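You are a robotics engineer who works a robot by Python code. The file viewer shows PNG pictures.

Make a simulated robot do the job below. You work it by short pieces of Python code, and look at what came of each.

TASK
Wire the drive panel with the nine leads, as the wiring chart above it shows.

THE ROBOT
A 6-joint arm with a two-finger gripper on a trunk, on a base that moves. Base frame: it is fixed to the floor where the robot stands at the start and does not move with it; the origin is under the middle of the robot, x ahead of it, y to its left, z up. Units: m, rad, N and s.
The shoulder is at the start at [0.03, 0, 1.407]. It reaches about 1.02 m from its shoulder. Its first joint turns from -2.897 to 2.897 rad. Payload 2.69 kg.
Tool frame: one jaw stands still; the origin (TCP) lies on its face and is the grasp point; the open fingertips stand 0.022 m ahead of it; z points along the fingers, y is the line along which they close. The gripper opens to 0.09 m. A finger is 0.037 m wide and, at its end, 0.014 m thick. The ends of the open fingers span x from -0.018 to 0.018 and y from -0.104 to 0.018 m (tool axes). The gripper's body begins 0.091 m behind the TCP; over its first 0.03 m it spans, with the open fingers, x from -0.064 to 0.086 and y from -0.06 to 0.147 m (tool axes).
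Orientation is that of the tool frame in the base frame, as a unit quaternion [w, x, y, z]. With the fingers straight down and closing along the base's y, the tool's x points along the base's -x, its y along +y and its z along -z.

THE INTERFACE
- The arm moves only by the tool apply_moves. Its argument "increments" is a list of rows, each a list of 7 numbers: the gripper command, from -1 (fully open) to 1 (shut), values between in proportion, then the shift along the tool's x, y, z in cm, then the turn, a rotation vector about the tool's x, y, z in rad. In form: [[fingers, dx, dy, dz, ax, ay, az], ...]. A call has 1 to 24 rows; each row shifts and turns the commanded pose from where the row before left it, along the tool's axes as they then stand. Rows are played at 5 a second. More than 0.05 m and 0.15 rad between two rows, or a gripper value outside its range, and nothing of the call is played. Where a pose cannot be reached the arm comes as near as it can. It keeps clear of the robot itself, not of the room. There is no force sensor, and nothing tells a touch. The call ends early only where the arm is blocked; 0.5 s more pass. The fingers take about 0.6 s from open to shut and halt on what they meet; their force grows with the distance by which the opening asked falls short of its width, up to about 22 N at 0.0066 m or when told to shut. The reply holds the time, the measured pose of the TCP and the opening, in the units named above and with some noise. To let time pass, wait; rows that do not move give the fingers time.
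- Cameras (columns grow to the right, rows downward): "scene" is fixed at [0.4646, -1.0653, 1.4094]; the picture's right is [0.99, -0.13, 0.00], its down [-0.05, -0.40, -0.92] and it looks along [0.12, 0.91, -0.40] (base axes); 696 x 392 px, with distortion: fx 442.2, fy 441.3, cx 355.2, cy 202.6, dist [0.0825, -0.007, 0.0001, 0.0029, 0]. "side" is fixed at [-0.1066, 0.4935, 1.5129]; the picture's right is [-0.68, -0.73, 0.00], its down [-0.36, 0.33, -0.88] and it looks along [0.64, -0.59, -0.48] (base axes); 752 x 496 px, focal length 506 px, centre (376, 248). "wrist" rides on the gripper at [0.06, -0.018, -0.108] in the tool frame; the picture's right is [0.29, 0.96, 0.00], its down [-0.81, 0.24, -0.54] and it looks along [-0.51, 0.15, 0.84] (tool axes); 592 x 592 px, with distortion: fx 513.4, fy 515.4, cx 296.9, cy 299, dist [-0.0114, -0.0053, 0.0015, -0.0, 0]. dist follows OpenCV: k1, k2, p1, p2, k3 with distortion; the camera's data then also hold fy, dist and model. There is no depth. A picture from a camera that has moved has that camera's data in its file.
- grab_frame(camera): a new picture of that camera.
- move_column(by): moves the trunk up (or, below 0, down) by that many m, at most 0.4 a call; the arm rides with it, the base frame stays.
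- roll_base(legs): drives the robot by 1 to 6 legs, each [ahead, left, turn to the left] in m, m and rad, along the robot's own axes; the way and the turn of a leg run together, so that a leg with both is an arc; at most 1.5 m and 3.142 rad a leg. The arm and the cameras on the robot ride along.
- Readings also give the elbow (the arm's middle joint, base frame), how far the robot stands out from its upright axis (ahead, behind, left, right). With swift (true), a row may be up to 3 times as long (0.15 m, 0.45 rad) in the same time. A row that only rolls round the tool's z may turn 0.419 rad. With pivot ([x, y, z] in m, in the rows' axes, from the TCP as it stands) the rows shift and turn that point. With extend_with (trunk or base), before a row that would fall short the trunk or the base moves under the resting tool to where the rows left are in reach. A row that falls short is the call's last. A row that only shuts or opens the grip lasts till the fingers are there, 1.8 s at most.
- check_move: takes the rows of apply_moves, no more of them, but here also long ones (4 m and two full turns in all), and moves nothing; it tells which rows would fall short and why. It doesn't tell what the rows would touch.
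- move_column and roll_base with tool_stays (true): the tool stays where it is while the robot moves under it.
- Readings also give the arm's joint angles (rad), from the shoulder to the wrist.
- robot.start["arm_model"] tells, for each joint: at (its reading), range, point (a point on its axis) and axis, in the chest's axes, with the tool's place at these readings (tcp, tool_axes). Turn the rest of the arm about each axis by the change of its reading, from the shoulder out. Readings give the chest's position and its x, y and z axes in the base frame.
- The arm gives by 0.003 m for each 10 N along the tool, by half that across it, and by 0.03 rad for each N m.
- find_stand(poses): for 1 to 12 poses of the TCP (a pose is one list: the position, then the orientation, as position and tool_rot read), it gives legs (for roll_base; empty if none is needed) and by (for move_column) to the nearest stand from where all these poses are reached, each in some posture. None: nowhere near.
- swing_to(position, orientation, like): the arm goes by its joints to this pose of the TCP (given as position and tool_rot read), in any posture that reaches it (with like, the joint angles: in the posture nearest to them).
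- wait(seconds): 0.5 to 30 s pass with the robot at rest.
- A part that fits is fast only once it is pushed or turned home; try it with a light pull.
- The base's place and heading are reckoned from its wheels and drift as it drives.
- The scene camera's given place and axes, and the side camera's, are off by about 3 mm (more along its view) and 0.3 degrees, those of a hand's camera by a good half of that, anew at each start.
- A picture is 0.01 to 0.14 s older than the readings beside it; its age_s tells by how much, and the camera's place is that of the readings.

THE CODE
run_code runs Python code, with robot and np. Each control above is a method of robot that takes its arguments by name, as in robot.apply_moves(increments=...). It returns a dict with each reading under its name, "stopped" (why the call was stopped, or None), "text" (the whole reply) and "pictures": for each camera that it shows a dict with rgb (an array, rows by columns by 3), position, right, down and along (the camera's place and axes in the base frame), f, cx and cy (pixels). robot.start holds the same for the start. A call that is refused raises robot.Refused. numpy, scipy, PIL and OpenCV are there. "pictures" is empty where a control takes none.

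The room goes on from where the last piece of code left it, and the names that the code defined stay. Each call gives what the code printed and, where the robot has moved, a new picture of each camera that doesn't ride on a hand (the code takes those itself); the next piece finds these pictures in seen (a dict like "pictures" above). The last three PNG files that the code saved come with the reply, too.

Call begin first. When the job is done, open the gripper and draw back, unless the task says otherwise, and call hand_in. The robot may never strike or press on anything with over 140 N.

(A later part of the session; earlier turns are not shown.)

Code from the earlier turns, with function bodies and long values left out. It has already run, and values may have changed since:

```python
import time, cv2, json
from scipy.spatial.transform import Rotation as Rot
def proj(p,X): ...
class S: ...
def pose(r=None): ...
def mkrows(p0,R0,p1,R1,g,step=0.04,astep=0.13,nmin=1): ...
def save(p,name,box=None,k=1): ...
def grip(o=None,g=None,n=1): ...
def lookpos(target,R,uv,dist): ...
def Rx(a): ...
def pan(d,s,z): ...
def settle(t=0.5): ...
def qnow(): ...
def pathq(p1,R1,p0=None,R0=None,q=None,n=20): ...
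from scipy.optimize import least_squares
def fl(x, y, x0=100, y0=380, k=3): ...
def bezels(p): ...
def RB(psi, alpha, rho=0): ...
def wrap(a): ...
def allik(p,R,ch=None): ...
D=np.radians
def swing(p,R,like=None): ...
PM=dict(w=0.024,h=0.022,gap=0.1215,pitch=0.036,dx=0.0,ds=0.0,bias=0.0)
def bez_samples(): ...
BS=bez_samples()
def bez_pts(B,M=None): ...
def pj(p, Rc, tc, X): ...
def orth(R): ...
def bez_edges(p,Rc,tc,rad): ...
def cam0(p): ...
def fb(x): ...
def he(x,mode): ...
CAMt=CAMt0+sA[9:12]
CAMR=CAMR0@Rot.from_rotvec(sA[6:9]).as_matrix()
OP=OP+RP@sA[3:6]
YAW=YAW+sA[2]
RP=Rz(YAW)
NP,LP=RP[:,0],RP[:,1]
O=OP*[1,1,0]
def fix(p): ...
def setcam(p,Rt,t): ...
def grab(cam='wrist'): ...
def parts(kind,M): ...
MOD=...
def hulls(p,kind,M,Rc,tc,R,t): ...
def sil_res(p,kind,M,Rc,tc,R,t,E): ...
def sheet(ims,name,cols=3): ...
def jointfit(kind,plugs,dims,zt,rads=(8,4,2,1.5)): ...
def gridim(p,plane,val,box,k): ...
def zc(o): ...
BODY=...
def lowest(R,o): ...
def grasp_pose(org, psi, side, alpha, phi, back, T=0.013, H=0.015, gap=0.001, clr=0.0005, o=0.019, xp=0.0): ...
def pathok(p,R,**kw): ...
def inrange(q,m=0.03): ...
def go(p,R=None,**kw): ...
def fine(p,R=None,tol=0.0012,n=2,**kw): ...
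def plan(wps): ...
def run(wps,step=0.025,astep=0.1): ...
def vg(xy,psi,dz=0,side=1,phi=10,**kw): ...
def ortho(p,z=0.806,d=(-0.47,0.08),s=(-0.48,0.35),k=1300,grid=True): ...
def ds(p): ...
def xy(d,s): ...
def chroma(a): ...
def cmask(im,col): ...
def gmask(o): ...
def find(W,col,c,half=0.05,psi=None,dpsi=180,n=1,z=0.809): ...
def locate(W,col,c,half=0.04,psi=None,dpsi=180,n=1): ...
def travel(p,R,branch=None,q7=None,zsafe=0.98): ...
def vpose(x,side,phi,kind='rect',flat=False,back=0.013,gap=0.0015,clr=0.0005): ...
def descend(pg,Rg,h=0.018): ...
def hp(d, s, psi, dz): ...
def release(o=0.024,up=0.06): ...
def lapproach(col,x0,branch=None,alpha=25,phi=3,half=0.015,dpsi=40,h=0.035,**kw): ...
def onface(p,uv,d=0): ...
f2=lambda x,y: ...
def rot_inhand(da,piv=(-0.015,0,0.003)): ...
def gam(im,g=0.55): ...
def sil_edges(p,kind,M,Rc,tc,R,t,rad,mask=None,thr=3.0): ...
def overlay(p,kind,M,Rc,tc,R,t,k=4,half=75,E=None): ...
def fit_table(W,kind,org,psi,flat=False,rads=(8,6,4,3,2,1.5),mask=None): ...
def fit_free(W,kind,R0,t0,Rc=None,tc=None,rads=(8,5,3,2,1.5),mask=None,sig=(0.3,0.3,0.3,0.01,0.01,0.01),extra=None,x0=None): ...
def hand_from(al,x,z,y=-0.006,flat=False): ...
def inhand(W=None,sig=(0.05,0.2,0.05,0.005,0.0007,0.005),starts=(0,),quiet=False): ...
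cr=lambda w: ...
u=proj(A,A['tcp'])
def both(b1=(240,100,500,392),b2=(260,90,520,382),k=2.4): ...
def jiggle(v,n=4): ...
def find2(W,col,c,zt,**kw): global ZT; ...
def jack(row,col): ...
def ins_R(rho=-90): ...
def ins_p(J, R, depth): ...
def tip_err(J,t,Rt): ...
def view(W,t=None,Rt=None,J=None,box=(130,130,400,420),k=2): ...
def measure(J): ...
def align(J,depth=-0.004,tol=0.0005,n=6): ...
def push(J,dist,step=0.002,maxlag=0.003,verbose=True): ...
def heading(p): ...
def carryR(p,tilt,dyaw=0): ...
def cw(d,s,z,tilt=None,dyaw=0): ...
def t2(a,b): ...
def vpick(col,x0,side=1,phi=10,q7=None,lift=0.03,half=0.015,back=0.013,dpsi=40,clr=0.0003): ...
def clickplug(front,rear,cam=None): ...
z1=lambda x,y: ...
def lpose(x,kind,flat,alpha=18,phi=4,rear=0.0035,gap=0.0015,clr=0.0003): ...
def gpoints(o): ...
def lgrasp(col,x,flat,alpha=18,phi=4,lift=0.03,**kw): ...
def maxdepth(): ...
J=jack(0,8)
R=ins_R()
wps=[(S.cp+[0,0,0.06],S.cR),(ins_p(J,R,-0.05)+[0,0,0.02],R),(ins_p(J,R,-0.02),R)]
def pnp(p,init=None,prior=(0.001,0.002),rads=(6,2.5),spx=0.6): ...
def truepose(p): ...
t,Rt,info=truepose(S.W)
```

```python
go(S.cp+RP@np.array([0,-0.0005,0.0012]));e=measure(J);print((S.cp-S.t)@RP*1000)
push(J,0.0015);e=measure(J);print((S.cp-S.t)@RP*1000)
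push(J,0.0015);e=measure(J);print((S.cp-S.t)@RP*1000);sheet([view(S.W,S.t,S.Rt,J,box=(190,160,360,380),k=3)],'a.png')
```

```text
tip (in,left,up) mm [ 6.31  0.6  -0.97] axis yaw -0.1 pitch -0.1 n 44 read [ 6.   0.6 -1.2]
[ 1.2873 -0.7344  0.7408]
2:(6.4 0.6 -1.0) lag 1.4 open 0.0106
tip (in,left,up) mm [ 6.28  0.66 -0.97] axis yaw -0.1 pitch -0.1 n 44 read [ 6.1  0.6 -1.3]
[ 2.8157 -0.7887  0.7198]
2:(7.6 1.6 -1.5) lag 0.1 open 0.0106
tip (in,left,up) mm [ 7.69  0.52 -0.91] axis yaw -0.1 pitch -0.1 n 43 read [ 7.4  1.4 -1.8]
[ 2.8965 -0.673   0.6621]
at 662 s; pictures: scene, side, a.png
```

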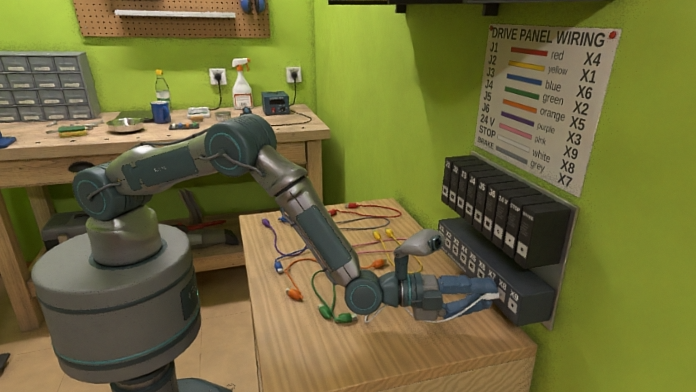

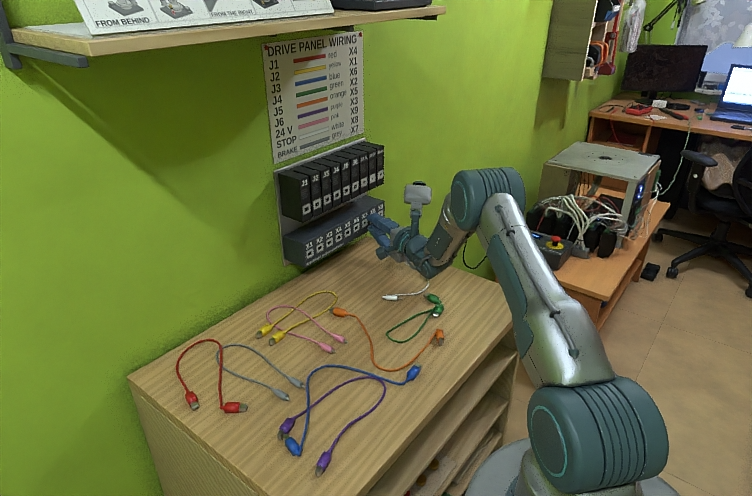

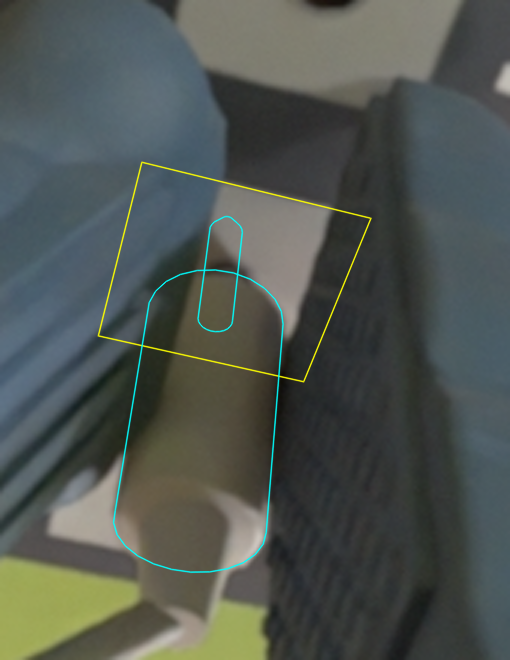

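```python
def regrasp_move(J,D0,xoff=-0.010,o=None,rear=0.0038,rho=-90):
    flat=(S.kind=='rect' and rho==0);T=0.015 if flat else 0.013
    off=S.cp-S.t;off-=NP*min(max(off@NP,0),0.0015)
    grip(o or T+0.0045,n=3)
    S.Rh,S.th=hand_from(0,xoff*1000,(0.003+MOD[S.kind]['L']-rear)*1000,-(T/2-0.0004),flat)
    R=RB(YAW,0,D(rho));S.Jg=J+R[:,1]*0.0007
    go(ins_p(S.Jg,R,D0)+R[:,1]*0.0005+off,R,step=0.004,astep=0.04)
    align(S.Jg,depth=D0,tol=0.0009,n=3)
def plug_in_jack(W,t,Rt,J,D0,flat=False):
    # pose of the released plug, with its nose kept in the hole
    M=MOD[S.kind];R0=RP@Rx(np.pi/2);t0=J+NP*(D0-M['nl'])
    def ex(R,t_):
        a=R[:,0];m=t_+a*((J-t_)@NP)/(a@NP);return ((m-J)@RP)[1:]/0.0004
    R_,t_,qq,im=fit_free(W,S.kind,R0,t0,Rt@CAMR,t+Rt@CAMt,sig=(0.02 if S.kind=='rect' else 1e-3,0.06,0.06,0.003,0.003,0.003),mask=gmask(W['opening']),extra=ex,rads=(6,4,2.5,1.5))
    a=R_[:,0]@RP;dep=(t_-J)@NP+M['nl'];print('plug in jack',qq,'depth %.1f'%(dep*1000),'yaw %.1f pitch %.1f'%tuple(np.degrees(a[1:])))
    return dep,R_,t_,im
D0=0.0075
regrasp_move(J,D0);dep,R_,t_,im=plug_in_jack(S.W,S.t,S.Rt,J,D0);sheet([view(S.W,S.t,S.Rt,J),im],'a.png')
```

```text
tip (in,left,up) mm [ 9.43 -0.57  0.8 ] axis yaw -0.4 pitch 0.1 n 82 read [ 8.9 -0.3 -0.3]
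tip (in,left,up) mm [ 7.45 -0.88 -0.17] axis yaw -0.4 pitch 0.1 n 82 read [ 6.7 -1.7  0.9]
plug in jack (47, 0.66) depth 7.0 yaw -2.6 pitch 2.6
at 667 s; pictures: scene, side, a.png
```

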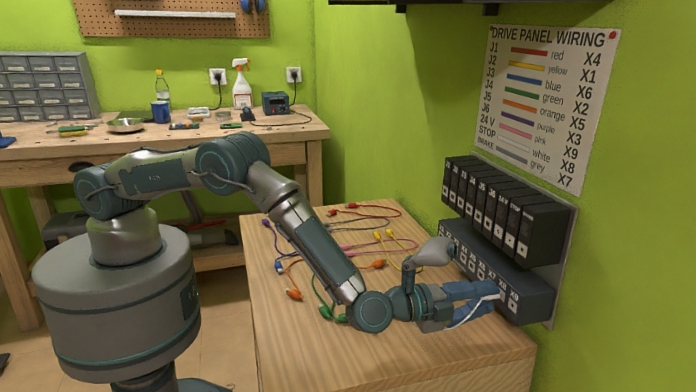

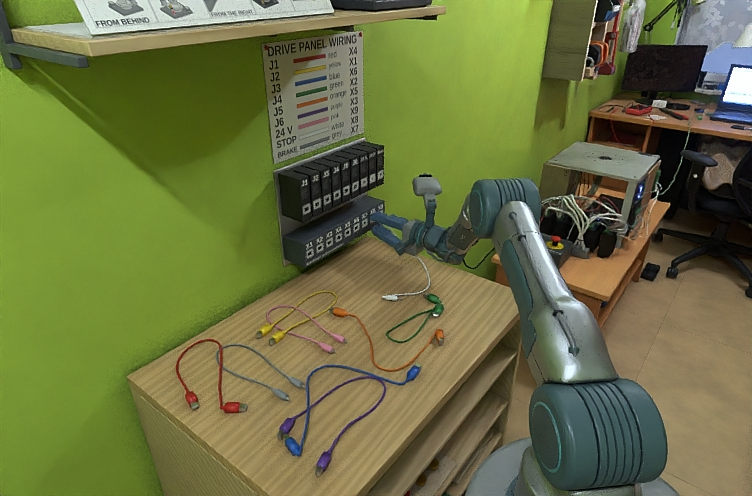

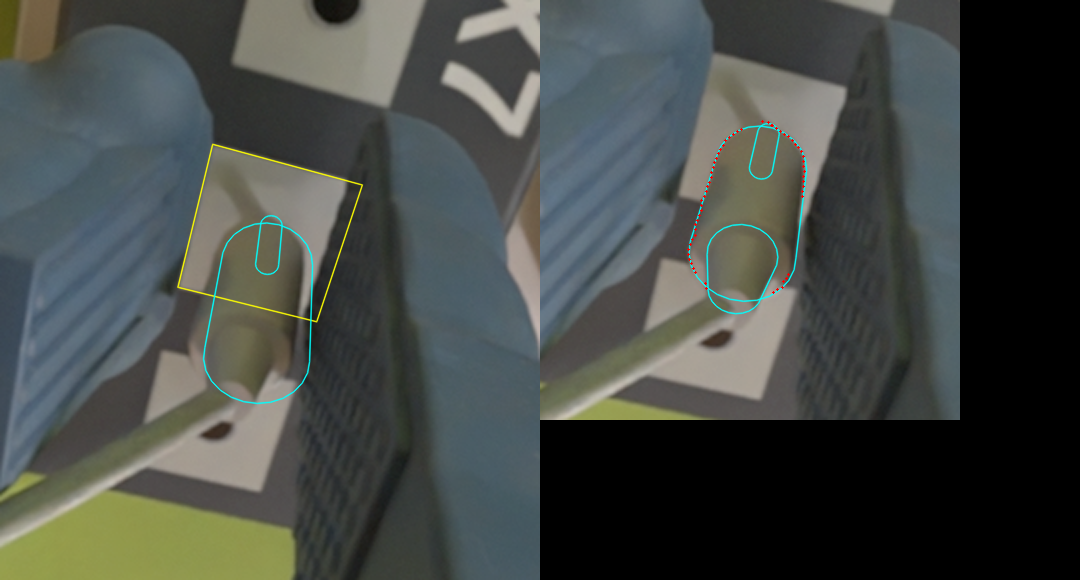

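```python
print(grip(g=1,n=2));S.th[2]+=dep-(tip_err(J,S.t,S.Rt)[0]);print(S.th)
e=measure(J);c0=S.cp.copy();d0=e[0]
def pstep(dcmd):
    go(c0+NP*dcmd,step=0.002);settle();W=grab();t,Rt,info=truepose(W);e=tip_err(J,t,Rt);S.W,S.t,S.Rt=W,t,Rt
    print('cmd %.1f'%((d0+dcmd)*1000),'tip',(e*1000).round(2),'lag %.1f'%((d0+dcmd-e[0])*1000),'open',S.last['opening']);return e[0]
for dc in (0.003,0.005,0.007,0.009,0.011,0.013):
    dd=pstep(dc)
    if d0+dc-dd>0.0055: break
sheet([view(S.W,S.t,S.Rt,J)],'a.png')
```

```text
0.0116
[-0.01   -0.0061  0.0236]
tip (in,left,up) mm [ 6.59 -0.4   0.51] axis yaw -0.2 pitch -0.1 n 75 read [ 5.7 -1.2  1.5]
cmd 9.6 tip [ 7.69 -0.45  0.52] lag 1.9 open 0.0116
cmd 11.6 tip [ 8.66 -0.87  0.34] lag 2.9 open 0.0116
cmd 13.6 tip [ 9.53 -1.01  0.29] lag 4.1 open 0.0111
cmd 15.6 tip [12.84 -1.05  0.1 ] lag 2.8 open 0.0112
cmd 17.6 tip [13.52 -1.06  0.06] lag 4.1 open 0.0112
cmd 19.6 tip [13.56 -1.09  0.01] lag 6.0 open 0.0112
at 674 s; pictures: scene, side, a.png
```

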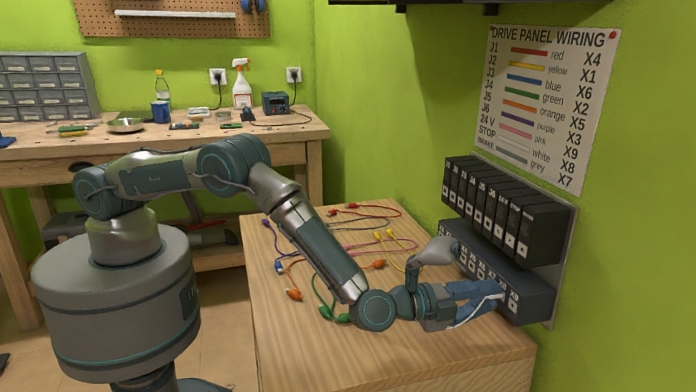

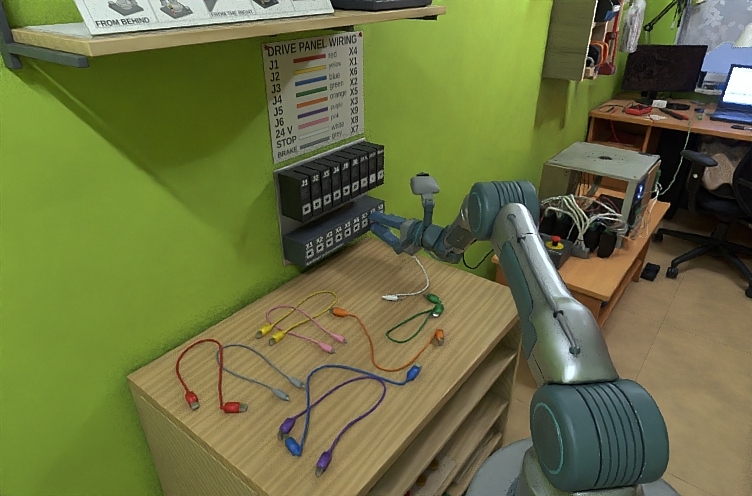

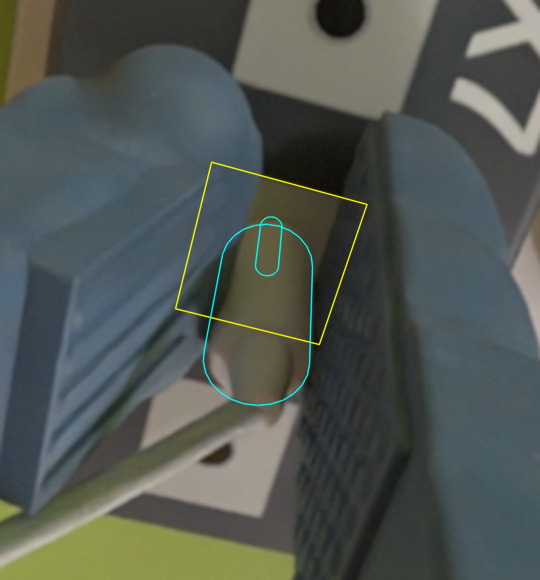

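```python
for dc in (0.008,0.005,0.004): pstep(dc)
pstep(0.008)
grip(0.020,n=3);go(S.cp+[0,0,0.002]-0.004*NP);e=measure(J);dep,R_,t_,im=plug_in_jack(S.W,S.t,S.Rt,J,0.0135)
go(S.cp+0.035*LP-0.02*NP+[0,0,0.002],step=0.008);go(S.cp+0.03*LP-0.03*NP,step=0.015);grip(0.05);settle();W=grab();t,Rt,info=truepose(W)
dep,R_,t_,im2=plug_in_jack(W,t,Rt,J,0.0135);sheet([im,im2,gam(W['rgb'])[100:520,50:470]],'a.png')
```

```text
cmd 14.6 tip [13.58 -1.1  -0.01] lag 1.0 open 0.0117
cmd 11.6 tip [13.52 -0.97 -0.01] lag -1.9 open 0.0117
cmd 10.6 tip [13.   -0.42  0.13] lag -2.4 open 0.0117
cmd 14.6 tip [12.98 -0.41  0.13] lag 1.6 open 0.0117
tip (in,left,up) mm [10.68  0.57  2.44] axis yaw -0.3 pitch 0.1 n 84 read [9.7 0.4 3.1]
plug in jack (69, 0.81) depth 13.5 yaw -0.4 pitch -1.0
plug in jack (50, 0.77) depth 11.8 yaw -3.3 pitch -0.3
at 685 s; pictures: scene, side, a.png
```

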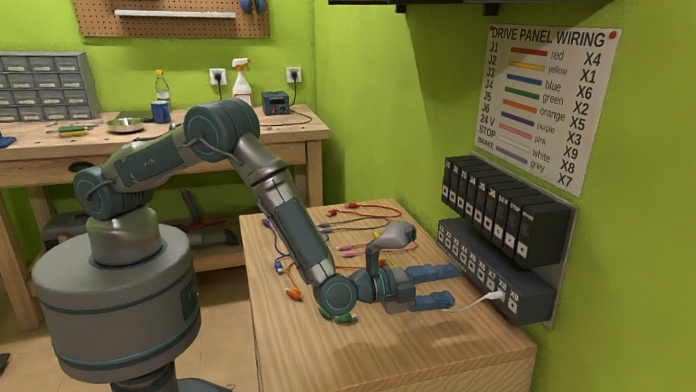

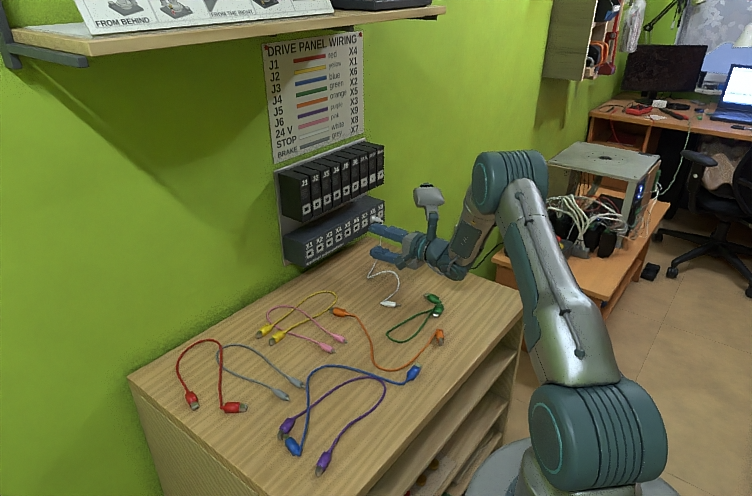

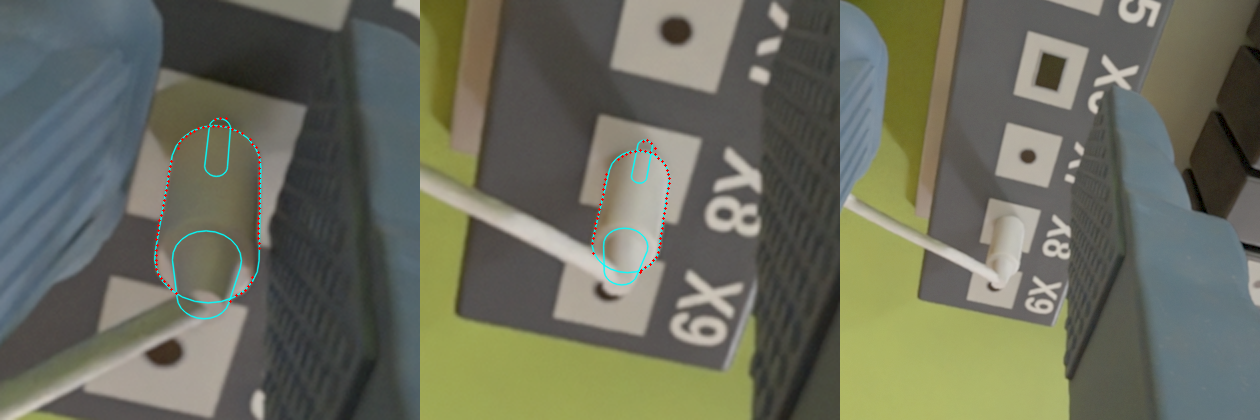

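```python
go(S.cp+0.04*LP+[0,0,0.03],step=0.015)
def lookjack(J,al=45,uv=(200,300),dist=0.17,dz=0.0):
    R=RB(YAW,D(al),D(-90));p=lookpos(J-NP*0.012,R,uv,dist);return p,R
p,R=lookjack(J,42,(225,330),0.2);print(ds(p),p[2]);go(p,R,step=0.02);settle();W=grab();t,Rt,info=truepose(W)
dep,R_,t_,im2=plug_in_jack(W,t,Rt,J,0.0135);u=proj(W,J).astype(int)
sheet([im2,cv2.resize(gam(W['rgb'])[u[1]-50:u[1]+90,u[0]-70:u[0]+70],None,fx=4,fy=4,interpolation=cv2.INTER_CUBIC)],'a.png')
```

```text
[-0.0131  0.1711] 0.904556865040097
Traceback (most recent call last):
  File "code90", line 5, in <module>
    p,R=lookjack(J,42,(225,330),0.2);print(ds(p),p[2]);go(p,R,step=0.02);settle();W=grab();t,Rt,info=truepose(W)
                                                       ~~^^^^^^^^^^^^^^^
  File "code27", line 28, in go
    if not ok: raise Fail('path not ok %s'%q)
               ^^^^^^^^^^^^^^^^^^^^^^^^^^^^^^
Fail: path not ok [ 0.2829  1.0121  0.      1.5204  3.4883  0.9914 -1.7653]
at 686 s; pictures: scene, side
```

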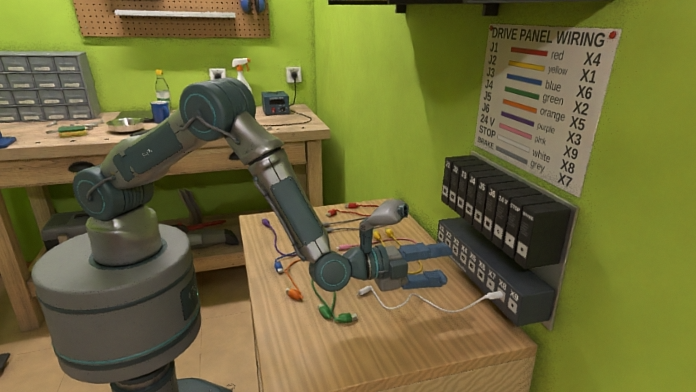

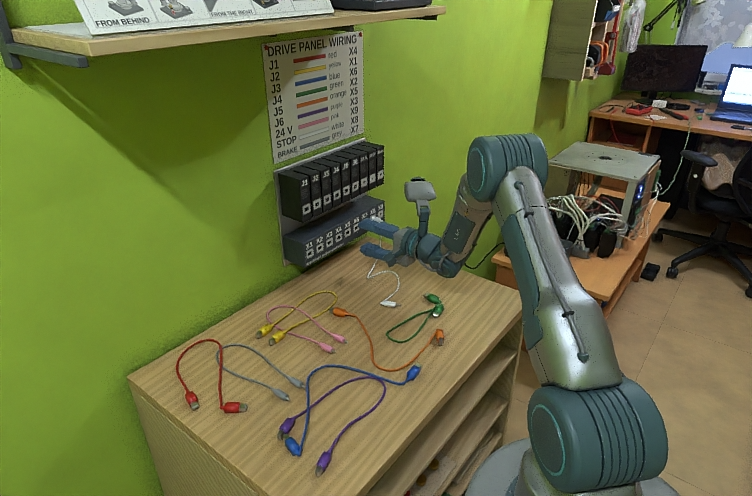

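```python
def gcloud(o):
    P=[[x,y,z] for x in(-0.0185,0,0.0185) for y,z in[(0,0.022),(0.01,0.02),(0.018,0.008),(0.018,-0.02),(0.02,-0.05),(0.02,-0.09)]]
    ang=np.arcsin((0.046-o-0.009)/0.0915);u_=np.array([0,np.sin(ang),np.cos(ang)]);v_=np.array([0,np.cos(ang),-np.sin(ang)]);h=np.array([0,-0.046,-0.085])
    P+=[h+u_*a+v_*b+[x,0,0] for a,b in[(0.0985,0),(0.0915,0.007),(0.09,-0.015),(0.06,-0.014),(0.03,-0.013)] for x in(-0.0185,0,0.0185)]
    P+=[[x,y,z] for x in(-0.027,0.027) for y in(-0.06,-0.02,0.025) for z in(-0.091,-0.13)]+[[-0.043,y,z] for y in(-0.015,0.015) for z in(-0.091,-0.125)]
    P+=[[x,y,z] for x,z in[(0.075,-0.095),(0.094,-0.115),(0.07,-0.13),(0.055,-0.11)] for y in(-0.036,0.0)]
    P+=[[x,y,z] for x,z in[(-0.072,-0.138),(-0.064,-0.115),(-0.025,-0.092),(0.012,-0.135),(-0.03,-0.175)] for y in(0.095,0.145)]
    P+=[[0.04*np.cos(a),0.04*np.sin(a),z] for a in np.arange(0,6.28,0.785) for z in(-0.17,-0.24,-0.28)]
    return np.array(P)
BOX=dict(upper=([0,-0.016,0.984],[0.08,0.304,1.093]),lower=([0,-0.018,0.8626],[0.08,0.308,0.9286]),wall=([0.068,-2,0],[1,2,3]),table=([-0.47,-0.47,0],[0.055,0.297,0.8]),shelf=([-0.19,-0.5,1.39],[0.1,0.4,1.8]))
def clearance(p,R,o=None):
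    o=S.last['opening'] if o is None else o
    X=gcloud(o)@R.T+p;Y=np.c_[(X-O)@NP,-(X-O)@LP,X[:,2]];out={}
    for k,(a,b) in BOX.items():
        q=np.maximum(np.array(a)-Y,Y-np.array(b));out[k]=(np.linalg.norm(np.maximum(q,0),axis=1)+np.minimum(q.max(1),0)).min()
    k=min(out,key=out.get);return out[k],k
S.pen=0.004
_pathok=pathok
def pathok(p,R,**kw):
    ok,q=_pathok(p,R,**kw);p0=kw.get('p0',S.cp);R0=kw.get('R0',S.cR);rv=Rot.from_matrix(R0.T@R).as_rotvec()
    c0_=clearance(p0,R0)[0];n=2*len(mkrows(p0,R0,np.array(p),R,0))+1
    for t in np.linspace(0,1,n+1)[1:]:
        c,k=clearance(p0+(np.array(p)-p0)*t,R0@Rot.from_rotvec(rv*t).as_matrix())
        if c<min(-S.pen,c0_-0.0003): print('would hit',k,round(c*1000,1));return False,q
    return ok,q
def seatview(J,W,k=4,h=60):
    u=proj(W,J-NP*0.008).astype(int);pad=cv2.copyMakeBorder(gam(W['rgb'],0.7),200,200,200,200,cv2.BORDER_CONSTANT)
    return cv2.resize(pad[u[1]-h+200:u[1]+h+200,u[0]-h+200:u[0]+h+200],None,fx=k,fy=k,interpolation=cv2.INTER_CUBIC)
R=RB(YAW+D(5),D(48),0);p=J+np.array([0,0,0.075])-NP*0.036-LP*0.028;grip(0.07)
wps=[(pan(-0.09,0.17,1.0),RB(YAW+D(5),D(25),D(-40))),(p-0.03*NP,R),(p,R)];print(plan(wps),clearance(p,R));run(wps,step=0.02);settle();W=grab();t,Rt,info=truepose(W);print(info['n'])
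dep,R_,t_,im2=plug_in_jack(W,t,Rt,J,0.0135);sheet([im2,seatview(J,W)],'a.png')
```

```text
(True, array([0.6219, 1.2817, 0.    , 0.2315, 0.5897, 1.1714, 2.165 ])) (np.float64(0.01733386871004148), 'upper')
33
plug in jack (86, 0.77) depth 13.0 yaw -0.4 pitch -1.0
at 692 s; pictures: scene, side, a.png
```

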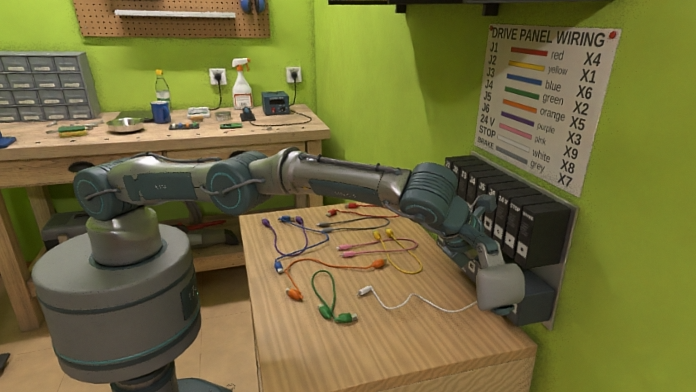

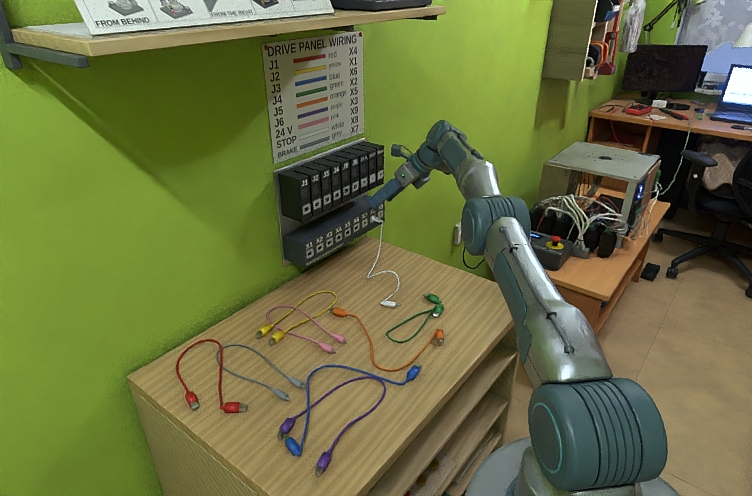

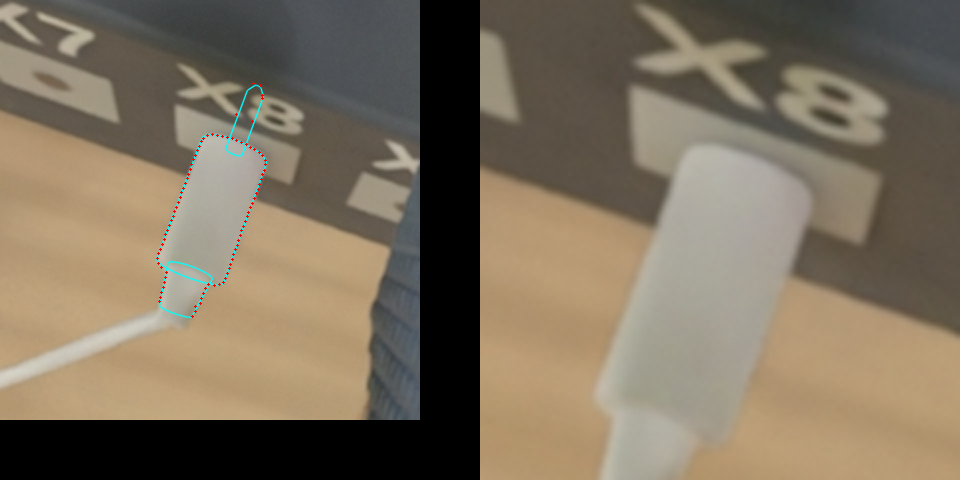

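```python
import inspect
print(vars(S).keys() if hasattr(S,'__dict__') else dir(S))
print(S.cp,S.cR,S.th,S.Rh,S.kind,S.flat,S.bias)
both()
```

```text
dict_keys(['__module__', '__firstlineno__', '__static_attributes__', '__dict__', '__weakref__', '__doc__', 'last', 'g', 'cp', 'cR', 'fail', 'held', 'W', 'im', 'Rh', 'th', 'kind', 'imh', 'nsamp', 'A', 'B', 't', 'Rt', 'bias', 'flat', 'Rh0', 'th0', 'Jg', 'pen'])
[ 0.8147 -0.4091  0.9696] [[ 0.7202  0.2464  0.6485]
 [ 0.1831 -0.9692  0.1649]
 [ 0.6691  0.     -0.7431]] [-0.01   -0.0061  0.0236] [[ 0.  0.  1.]
 [ 0. -1.  0.]
 [ 1.  0.  0.]] jack False [ 0.001   0.0003 -0.0007]
at 692 s; pictures: a.png
```

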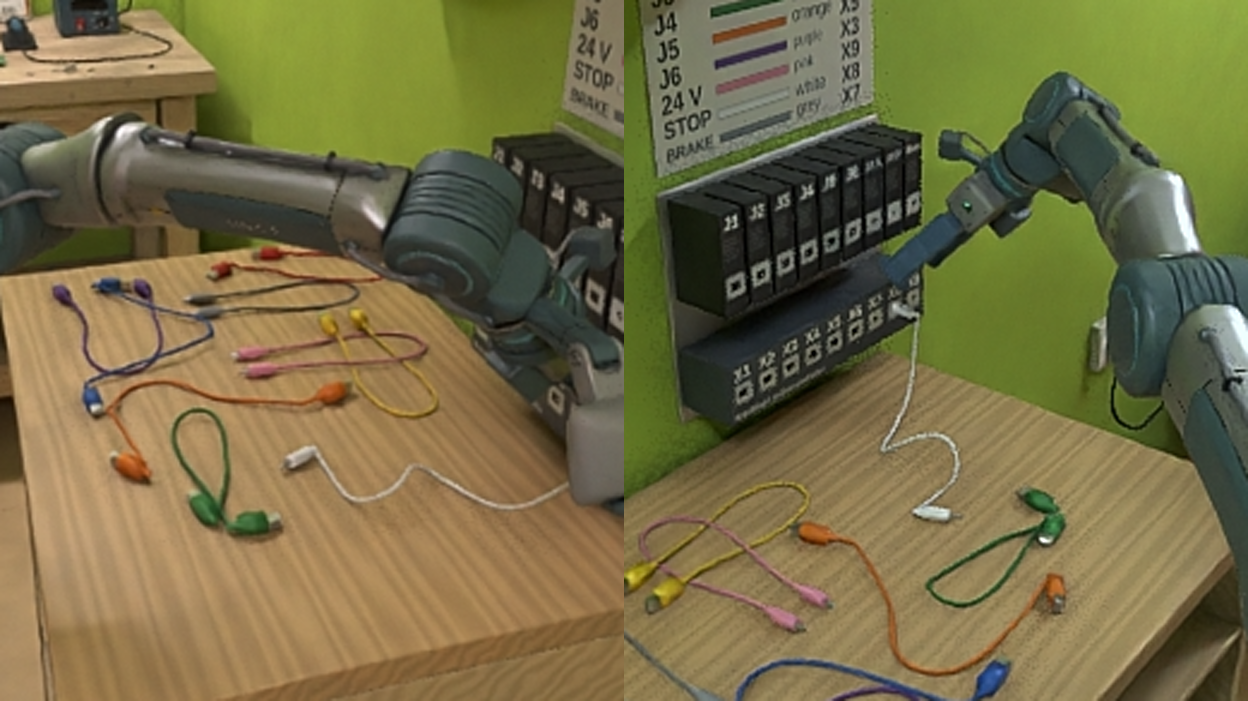

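```python
print({k:{a:(b if np.isscalar(b) else '..') for a,b in v.items()} for k,v in MOD.items()});print(BOX);print(BODY)
print(robot.start['arm_model'])
print(S.last['text'])
print(O,OP,NP,LP,RP,CAMR,CAMt)
```

```text
{'rect': {'L': 0.026, 'T': 0.013, 'W': 0.015, 'nl': 0.013, 'nt': 0.008, 'nw': 0.012, 'cl': 0.003, 'ct': 0.0013, 'cw': 0.0006, 'b0': 0.004, 'b1': 0.003, 'bl': 0.008}, 'barrel': {'L': 0.0248, 'T': 0.013, 'nl': 0.01, 'nt': 0.0055, 'cl': 0.0015, 'ct': 0.001, 'b0': 0.0043, 'b1': 0.0031, 'bl': 0.008}, 'jack': {'L': 0.0248, 'T': 0.013, 'nl': 0.014, 'nt': 0.0033, 'cl': 0.0015, 'ct': 0.001, 'b0': 0.0043, 'b1': 0.0031, 'bl': 0.008}}
{'upper': ([0, -0.016, 0.984], [0.08, 0.304, 1.093]), 'lower': ([0, -0.018, 0.8626], [0.08, 0.308, 0.9286]), 'wall': ([0.068, -2, 0], [1, 2, 3]), 'table': ([-0.47, -0.47, 0], [0.055, 0.297, 0.8]), 'shelf': ([-0.19, -0.5, 1.39], [0.1, 0.4, 1.8])}
[[-0.043 -0.015 -0.091]
 [-0.043  0.015 -0.091]
 [-0.027 -0.06  -0.091]
 [ 0.027 -0.06  -0.091]
 [-0.072  0.1   -0.138]
 [-0.072  0.14  -0.138]
 [-0.064  0.11  -0.115]
 [-0.025  0.1   -0.092]
 [-0.025  0.14  -0.092]
 [ 0.086 -0.018 -0.11 ]
 [ 0.075 -0.018 -0.091]
 [ 0.075  0.    -0.091]
 [ 0.075 -0.036 -0.091]]
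{'at': [1.03585, 0.47682, 0.0, 2.09544, 0.00227, 0.56741, -1.03777], 'range': [[-2.86234, 2.86234], [-1.46608, 2.05949], [0.0, 0.0], [0.03491, 2.56563], [-2.86234, 2.86234], [-2.00713, 2.00713], [-3.00197, 3.00197]], 'point': [[0.028, 0.0026, -0.1724], [0.0277, 0.003, 0.0007], [0.056, -0.0448, 0.109], [0.1399, -0.1866, 0.3435], [0.19, -0.271, 0.2642], [0.2603, -0.3895, 0.0501], [0.2606, -0.3898, -0.0199]], 'axis': [[0.0016, -0.0021, -1.0], [0.8603, 0.5098, 0.0003], [0.0, 0.0, 0.0], [0.8603, 0.5098, 0.0003], [0.2762, -0.4656, -0.8408], [0.8613, 0.5081, 0.0016], [0.0038, -0.0032, -1.0]], 'slides': [False, False, False, False, False, False, False], 'tcp': [0.2612, -0.3903, -0.1879], 'tool_axes': [[-1.0, 0.0, -0.0038], [0.0001, 1.0, -0.0032], [0.0038, -0.0032, -1.0]]}
clock: 692.2
position: [0.8156, -0.4094, 0.9699]
tool_rot: [-0.045, 0.927, 0.113, 0.356]
opening: 0.0704
joint angles: [0.62, 1.248, 0.0, 0.293, 0.597, 1.145, 2.154]
elbow: [0.3503, -0.2325, 1.0993]
trunk travel left (down, up): [-0.077, 0.463]
robot x, y, heading: [-0.0004, -0.0013, -0.002]
stands out: [0.843, 0.27, 0.27, 0.596]
chest position: [0.0042, -0.0019, 1.0087]
chest axes: [[1.0, 0.0, -0.0039], [0.0, 1.0, 0.0024], [0.0039, -0.0024, 1.0]]
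[ 0.8052 -0.127   0.    ] [ 0.8052 -0.127   0.8946] [0.987 0.161 0.   ] [-0.161  0.987  0.   ] [[ 0.987 -0.161  0.   ]
 [ 0.161  0.987  0.   ]
 [ 0.     0.     1.   ]] [[ 0.2875 -0.81   -0.5112]
 [ 0.9578  0.2409  0.157 ]
 [-0.004  -0.5347  0.845 ]] [ 0.0593 -0.0173 -0.1059]
at 692 s; pictures: none, as the robot has not moved
```

```python
W=grab();save(W,'a.png')
```

```text
at 692 s; pictures: a.png
```

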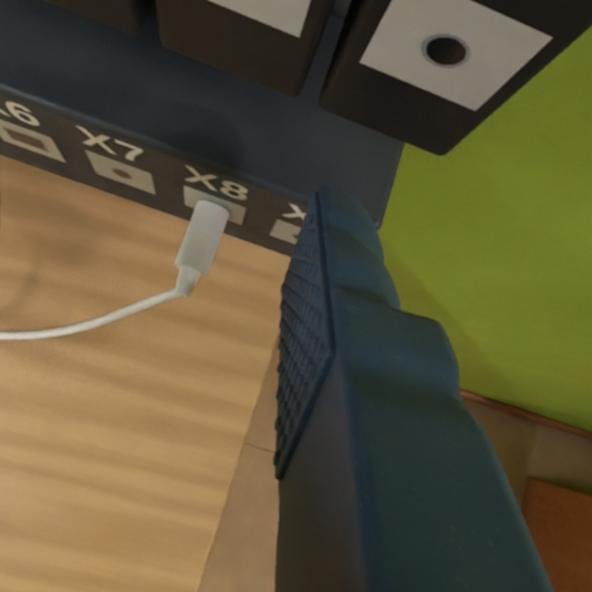

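```python
J=jack(0,8)
TIP=np.array([0,0.004,0.0213])
def tip_p(J,R,dist): return J-NP*dist-R@TIP
for rho in (0,-90):
    R=RB(YAW,0,D(rho))
    print(rho,plan([(S.cp-NP*0.06,S.cR),(tip_p(J,R,0.09)+[0,0,0.02],R),(tip_p(J,R,0.05),R),(tip_p(J,R,0.028),R)]),allik(tip_p(J,R,0.03),R))
```

```text
0 (True, array([0.6692, 1.1535, 0.    , 1.2196, 2.1529, 1.0848, 0.6189])) [array([ 0.6713,  1.1509,  0.    ,  1.2259, -0.9889, -1.088 , -2.5255]), array([0.6713, 1.1509, 0.    , 1.2259, 2.1527, 1.088 , 0.6161])]
-90 (True, array([ 0.6732,  1.1676,  0.    ,  1.2002,  2.1469,  1.0844, -0.9453])) [array([ 0.6754,  1.1651,  0.    ,  1.2066, -0.9948, -1.0876,  2.1935]), array([ 0.6754,  1.1651,  0.    ,  1.2066,  2.1468,  1.0876, -0.9481])]
at 692 s; pictures: none, as the robot has not moved
```

```python
R=RB(YAW,0,D(-90))
run([(S.cp-NP*0.06,S.cR),(tip_p(J,R,0.10)+[0,0,0.03],R)],step=0.025)
grip(0.002,n=2)
run([(tip_p(J,R,0.07),R),(tip_p(J,R,0.048),R)],step=0.012)
def tipmeas(J):
    settle();W=grab();t,Rt,info=truepose(W);S.W,S.t,S.Rt=W,t,Rt;e=(t+Rt@TIP-J)@RP
    print('jaw tip (in,left,up)',(e*1000).round(1),'n',info['n'],'cmd in %.1f'%(((S.cp+S.cR@TIP-J)@NP)*1000));return e
e=tipmeas(J)
A=grab('side')
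sheet([gam(S.W['rgb'],0.7),cv2.resize(A['rgb'][160:280,320:440],None,fx=4.9,fy=4.9,interpolation=cv2.INTER_CUBIC)],'a.png')
```

```text
jaw tip (in,left,up) [-49.    0.7  -0.8] n 70 cmd in -48.0
at 701 s; pictures: scene, side, a.png
```

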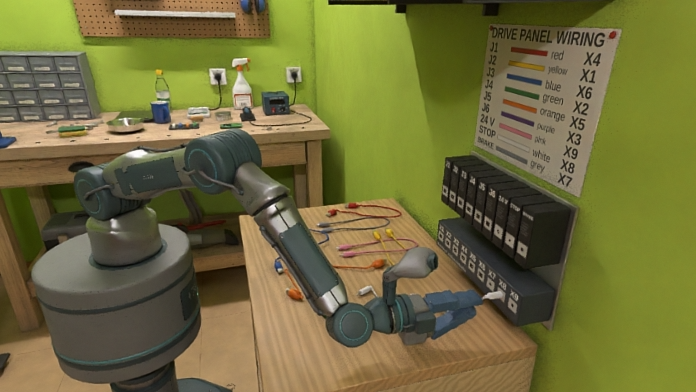

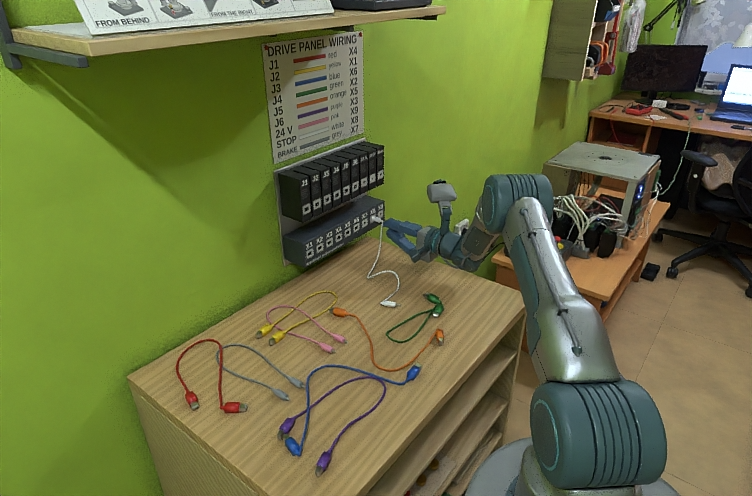

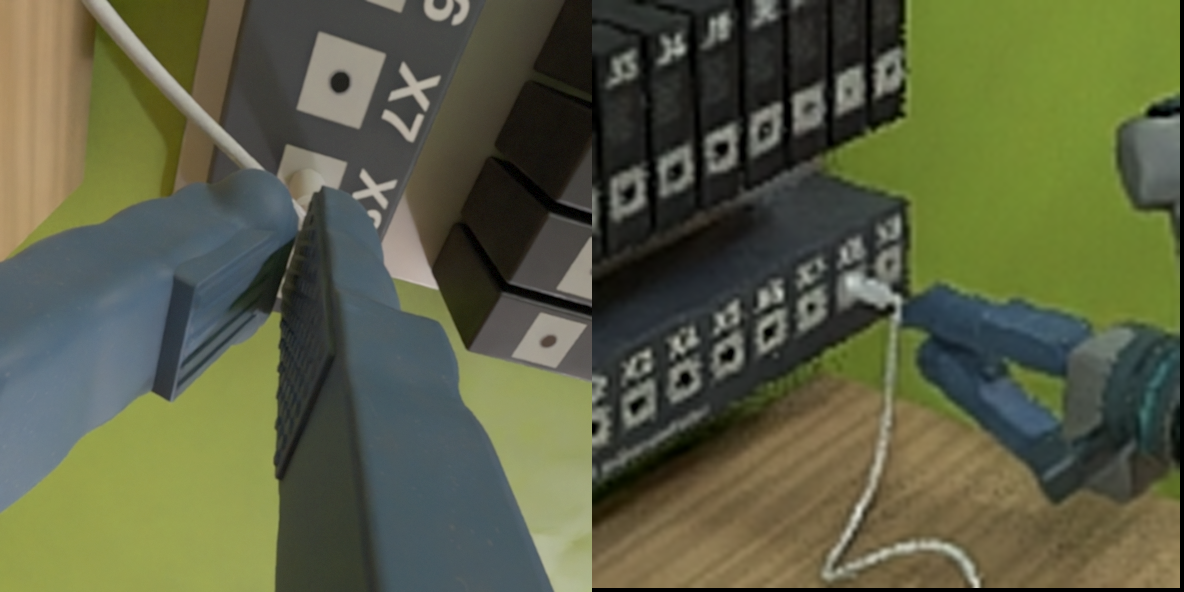

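```python
def tippress(J,start,maxlag=0.0052,dmin=0.026):
    e=tipmeas(J);go(S.cp+NP*(-start-e[0])-RP@(e*[0,1,1]),step=0.004);e=tipmeas(J);c0=S.cp.copy();d0=e[0]
    for i in range(1,12):
        go(c0+NP*0.002*i,step=0.002);e=tipmeas(J);lag=d0+0.002*i-e[0];print('   lag %.1f'%(lag*1000))
        if lag>maxlag or -e[0]<dmin: break
    return e
e=tippress(J,0.038)
A=grab('side')
sheet([gam(S.W['rgb'],0.7),cv2.resize(A['rgb'][160:280,320:440],None,fx=4.9,fy=4.9,interpolation=cv2.INTER_CUBIC)],'a.png')
go(S.cp-NP*0.02,step=0.004)
```

```text
jaw tip (in,left,up) [-49.    0.7  -0.7] n 70 cmd in -48.0
jaw tip (in,left,up) [-37.5  -0.2   0.4] n 60 cmd in -37.0
jaw tip (in,left,up) [-36.6  -0.7   0.7] n 59 cmd in -35.0
   lag 1.0
jaw tip (in,left,up) [-36.6  -0.8   0.5] n 58 cmd in -33.0
   lag 3.1
jaw tip (in,left,up) [-35.9  -0.9   0.2] n 58 cmd in -31.0
   lag 4.4
jaw tip (in,left,up) [-35.9  -1.3   0. ] n 57 cmd in -29.0
   lag 6.3
at 708 s; pictures: scene, side, a.png
```

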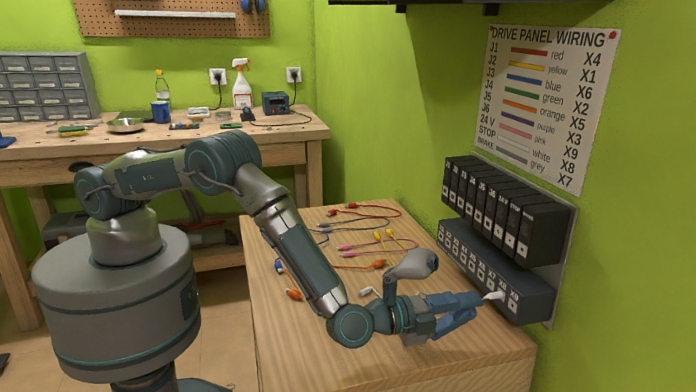

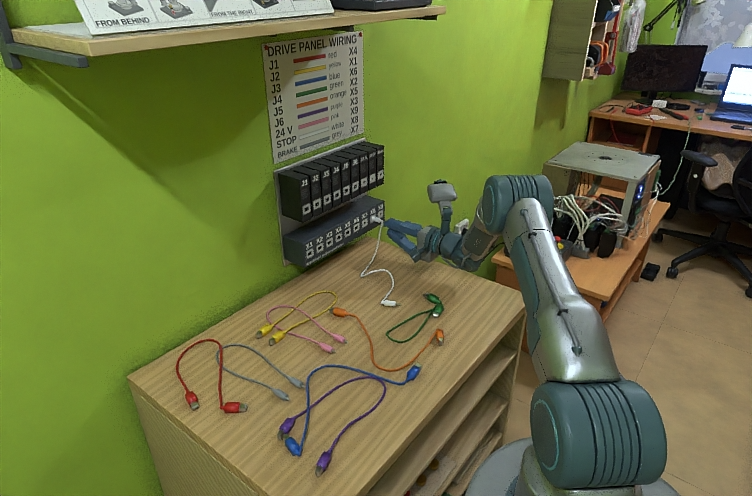

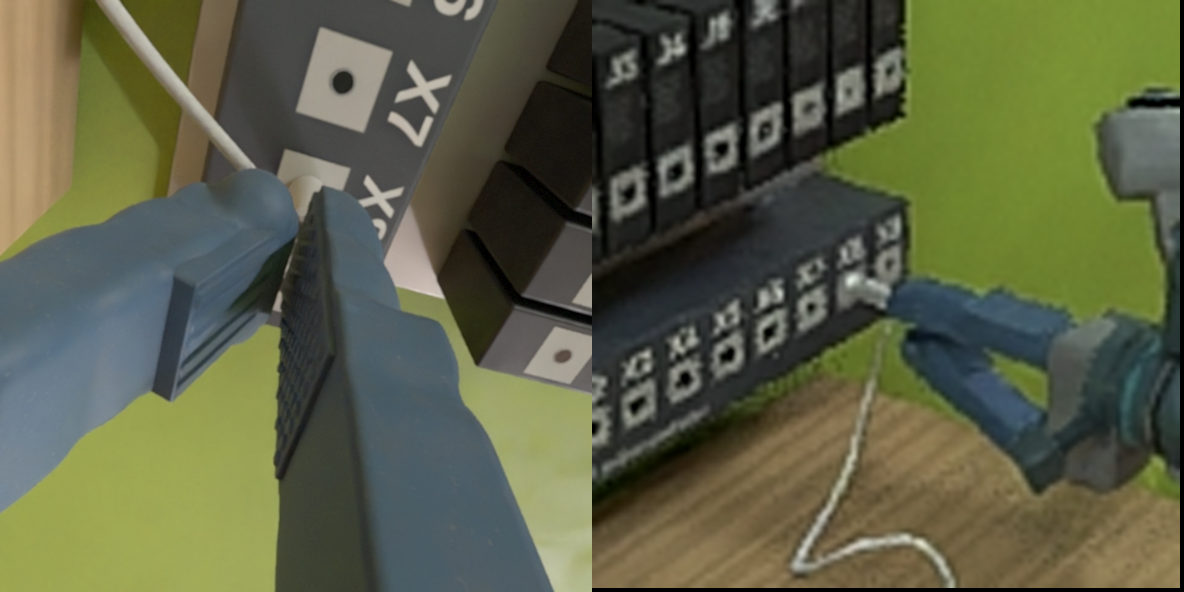

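```python
HOME={'jack':0.0359}
go(S.cp-NP*0.05+[0,0,0.03],step=0.02)
x0=clickplug((360,293.5),(371,288.5))
vpick('white',x0,side=1,phi=15,half=0.03,dpsi=60,lift=0.04)
```

```text
[-0.228  0.057] -150.0
white score 1.22 ds [-0.2244  0.0579] psi -143.3 up [(54, 0.39)]
descend [1.6 0.6 1.4]
opening 0.0079 0.0083 q [ 0.4   0.8   0.    1.34  0.14  1.23 -1.1 ]
at 725 s; pictures: scene, side, a.png
```

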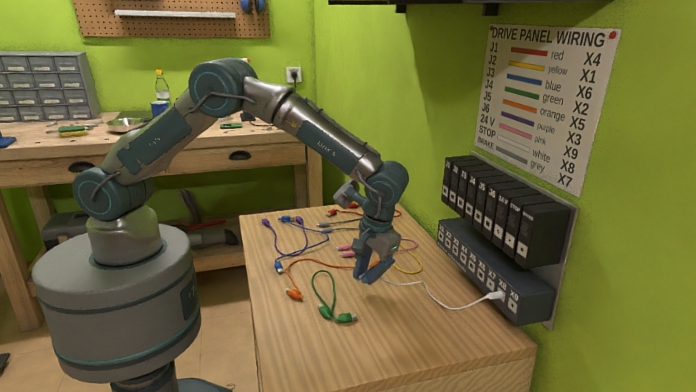

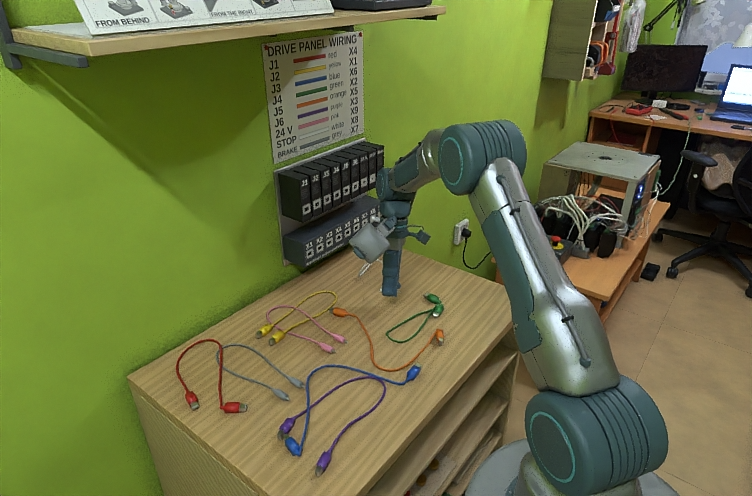

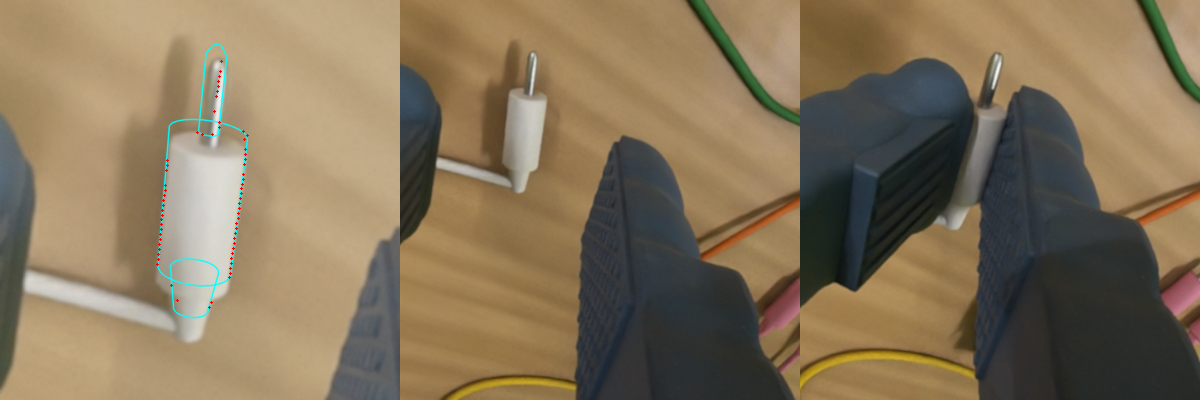

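```python
_fit_table=fit_table
def fit_table(W,kind,org,psi,flat=False,rads=(8,6,4,3,2,1.5),mask=None):
    best=_fit_table(W,kind,org,psi,flat,rads,mask)
    if best[1][1]<0.8:
        x=best[0];a=np.array([np.cos(x[2]),np.sin(x[2])])
        for dl in(-0.003,0.003,-0.006,0.006):
            r=_fit_table(W,kind,x[:2]+a*dl,x[2],flat,(4,2.5,1.5),mask)
            if r[1][0]*r[1][1]>best[1][0]*best[1][1]: best=r
            if best[1][1]>0.8: break
    return best
run([hp(-0.23,0.07,210,0.11),hp(-0.27,0.15,130,0.11),hp(-0.29,0.21,60,0.09),hp(-0.27,0.21,25,0.04),hp(-0.16,0.17,25,0.012),hp(-0.16,0.17,25,0.001)],step=0.025,astep=0.13)
release(0.022,0.06);settle()
W=grab();sheet([W['rgb']],'a.png')
```

```text
at 736 s; pictures: scene, side, a.png
```

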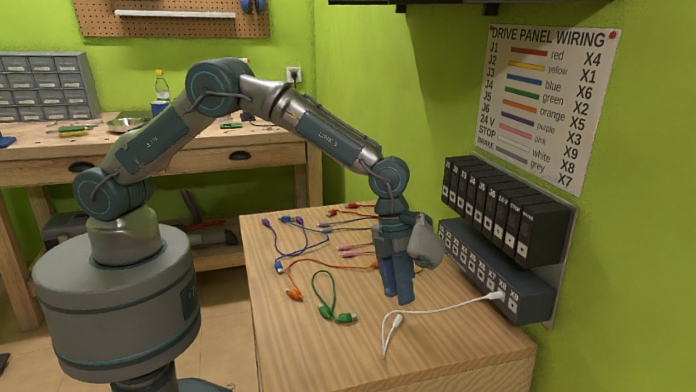

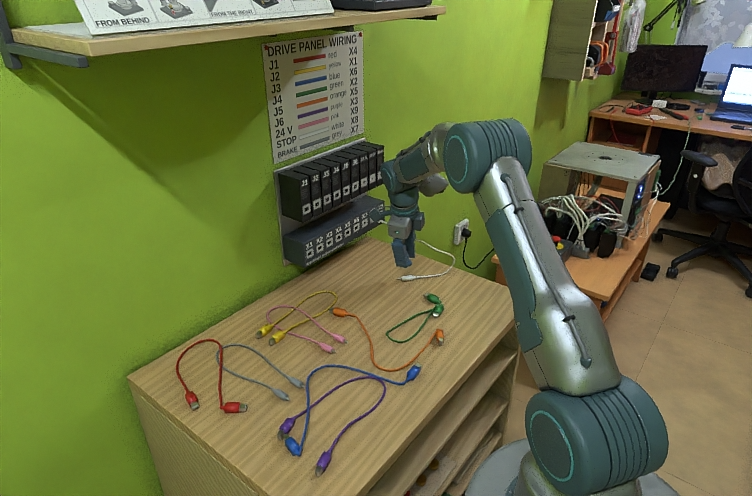

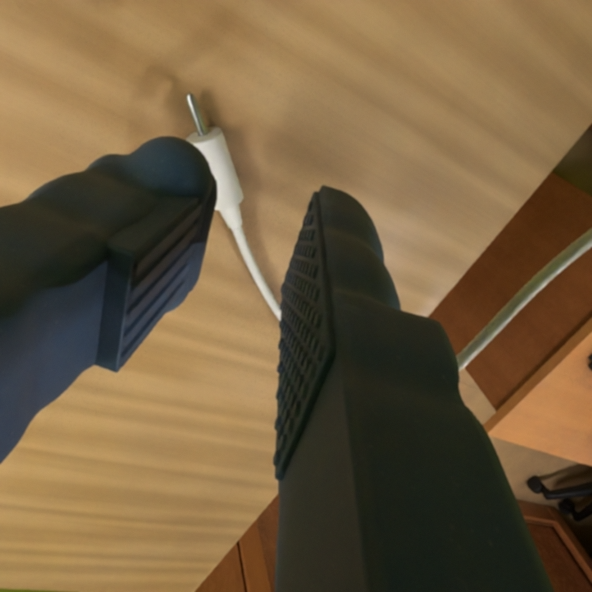

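```python
grip(0.04);settle();W=grab()
x,fl,im=locate(W,'white',xy(-0.175,0.165),0.03,D(55),50)[0]
vpick('white',x,side=1,phi=15,half=0.012,dpsi=20,lift=0.03)
run([hp(-0.17,0.08,50,0.03),hp(-0.17,0.015,40,0.02),hp(-0.15,0.02,24,0.01),hp(-0.15,0.025,24,0.001)],step=0.02,astep=0.1)
release(0.022,0.06);grip(0.04);settle()
W=grab();x,fl,im=locate(W,'white',xy(-0.163,0.028),0.03,D(24),60)[0];sheet([W['rgb'],im],'a.png')
```

```text
white score 1.28 ds [-0.1689  0.1599] psi 55.4 up [(85, 0.62)]
white score 1.23 ds [-0.1695  0.1595] psi 56.0 up [(100, 0.71)]
descend [-0.3  1.5  1.7]
opening 0.0088 0.0088 q [ 0.47  0.78  0.    1.41 -0.05  0.69  1.73]
white score 1.19 ds [-0.1598  0.0147] psi 62.8 up [(101, 0.73)]
at 757 s; pictures: scene, side, a.png
```

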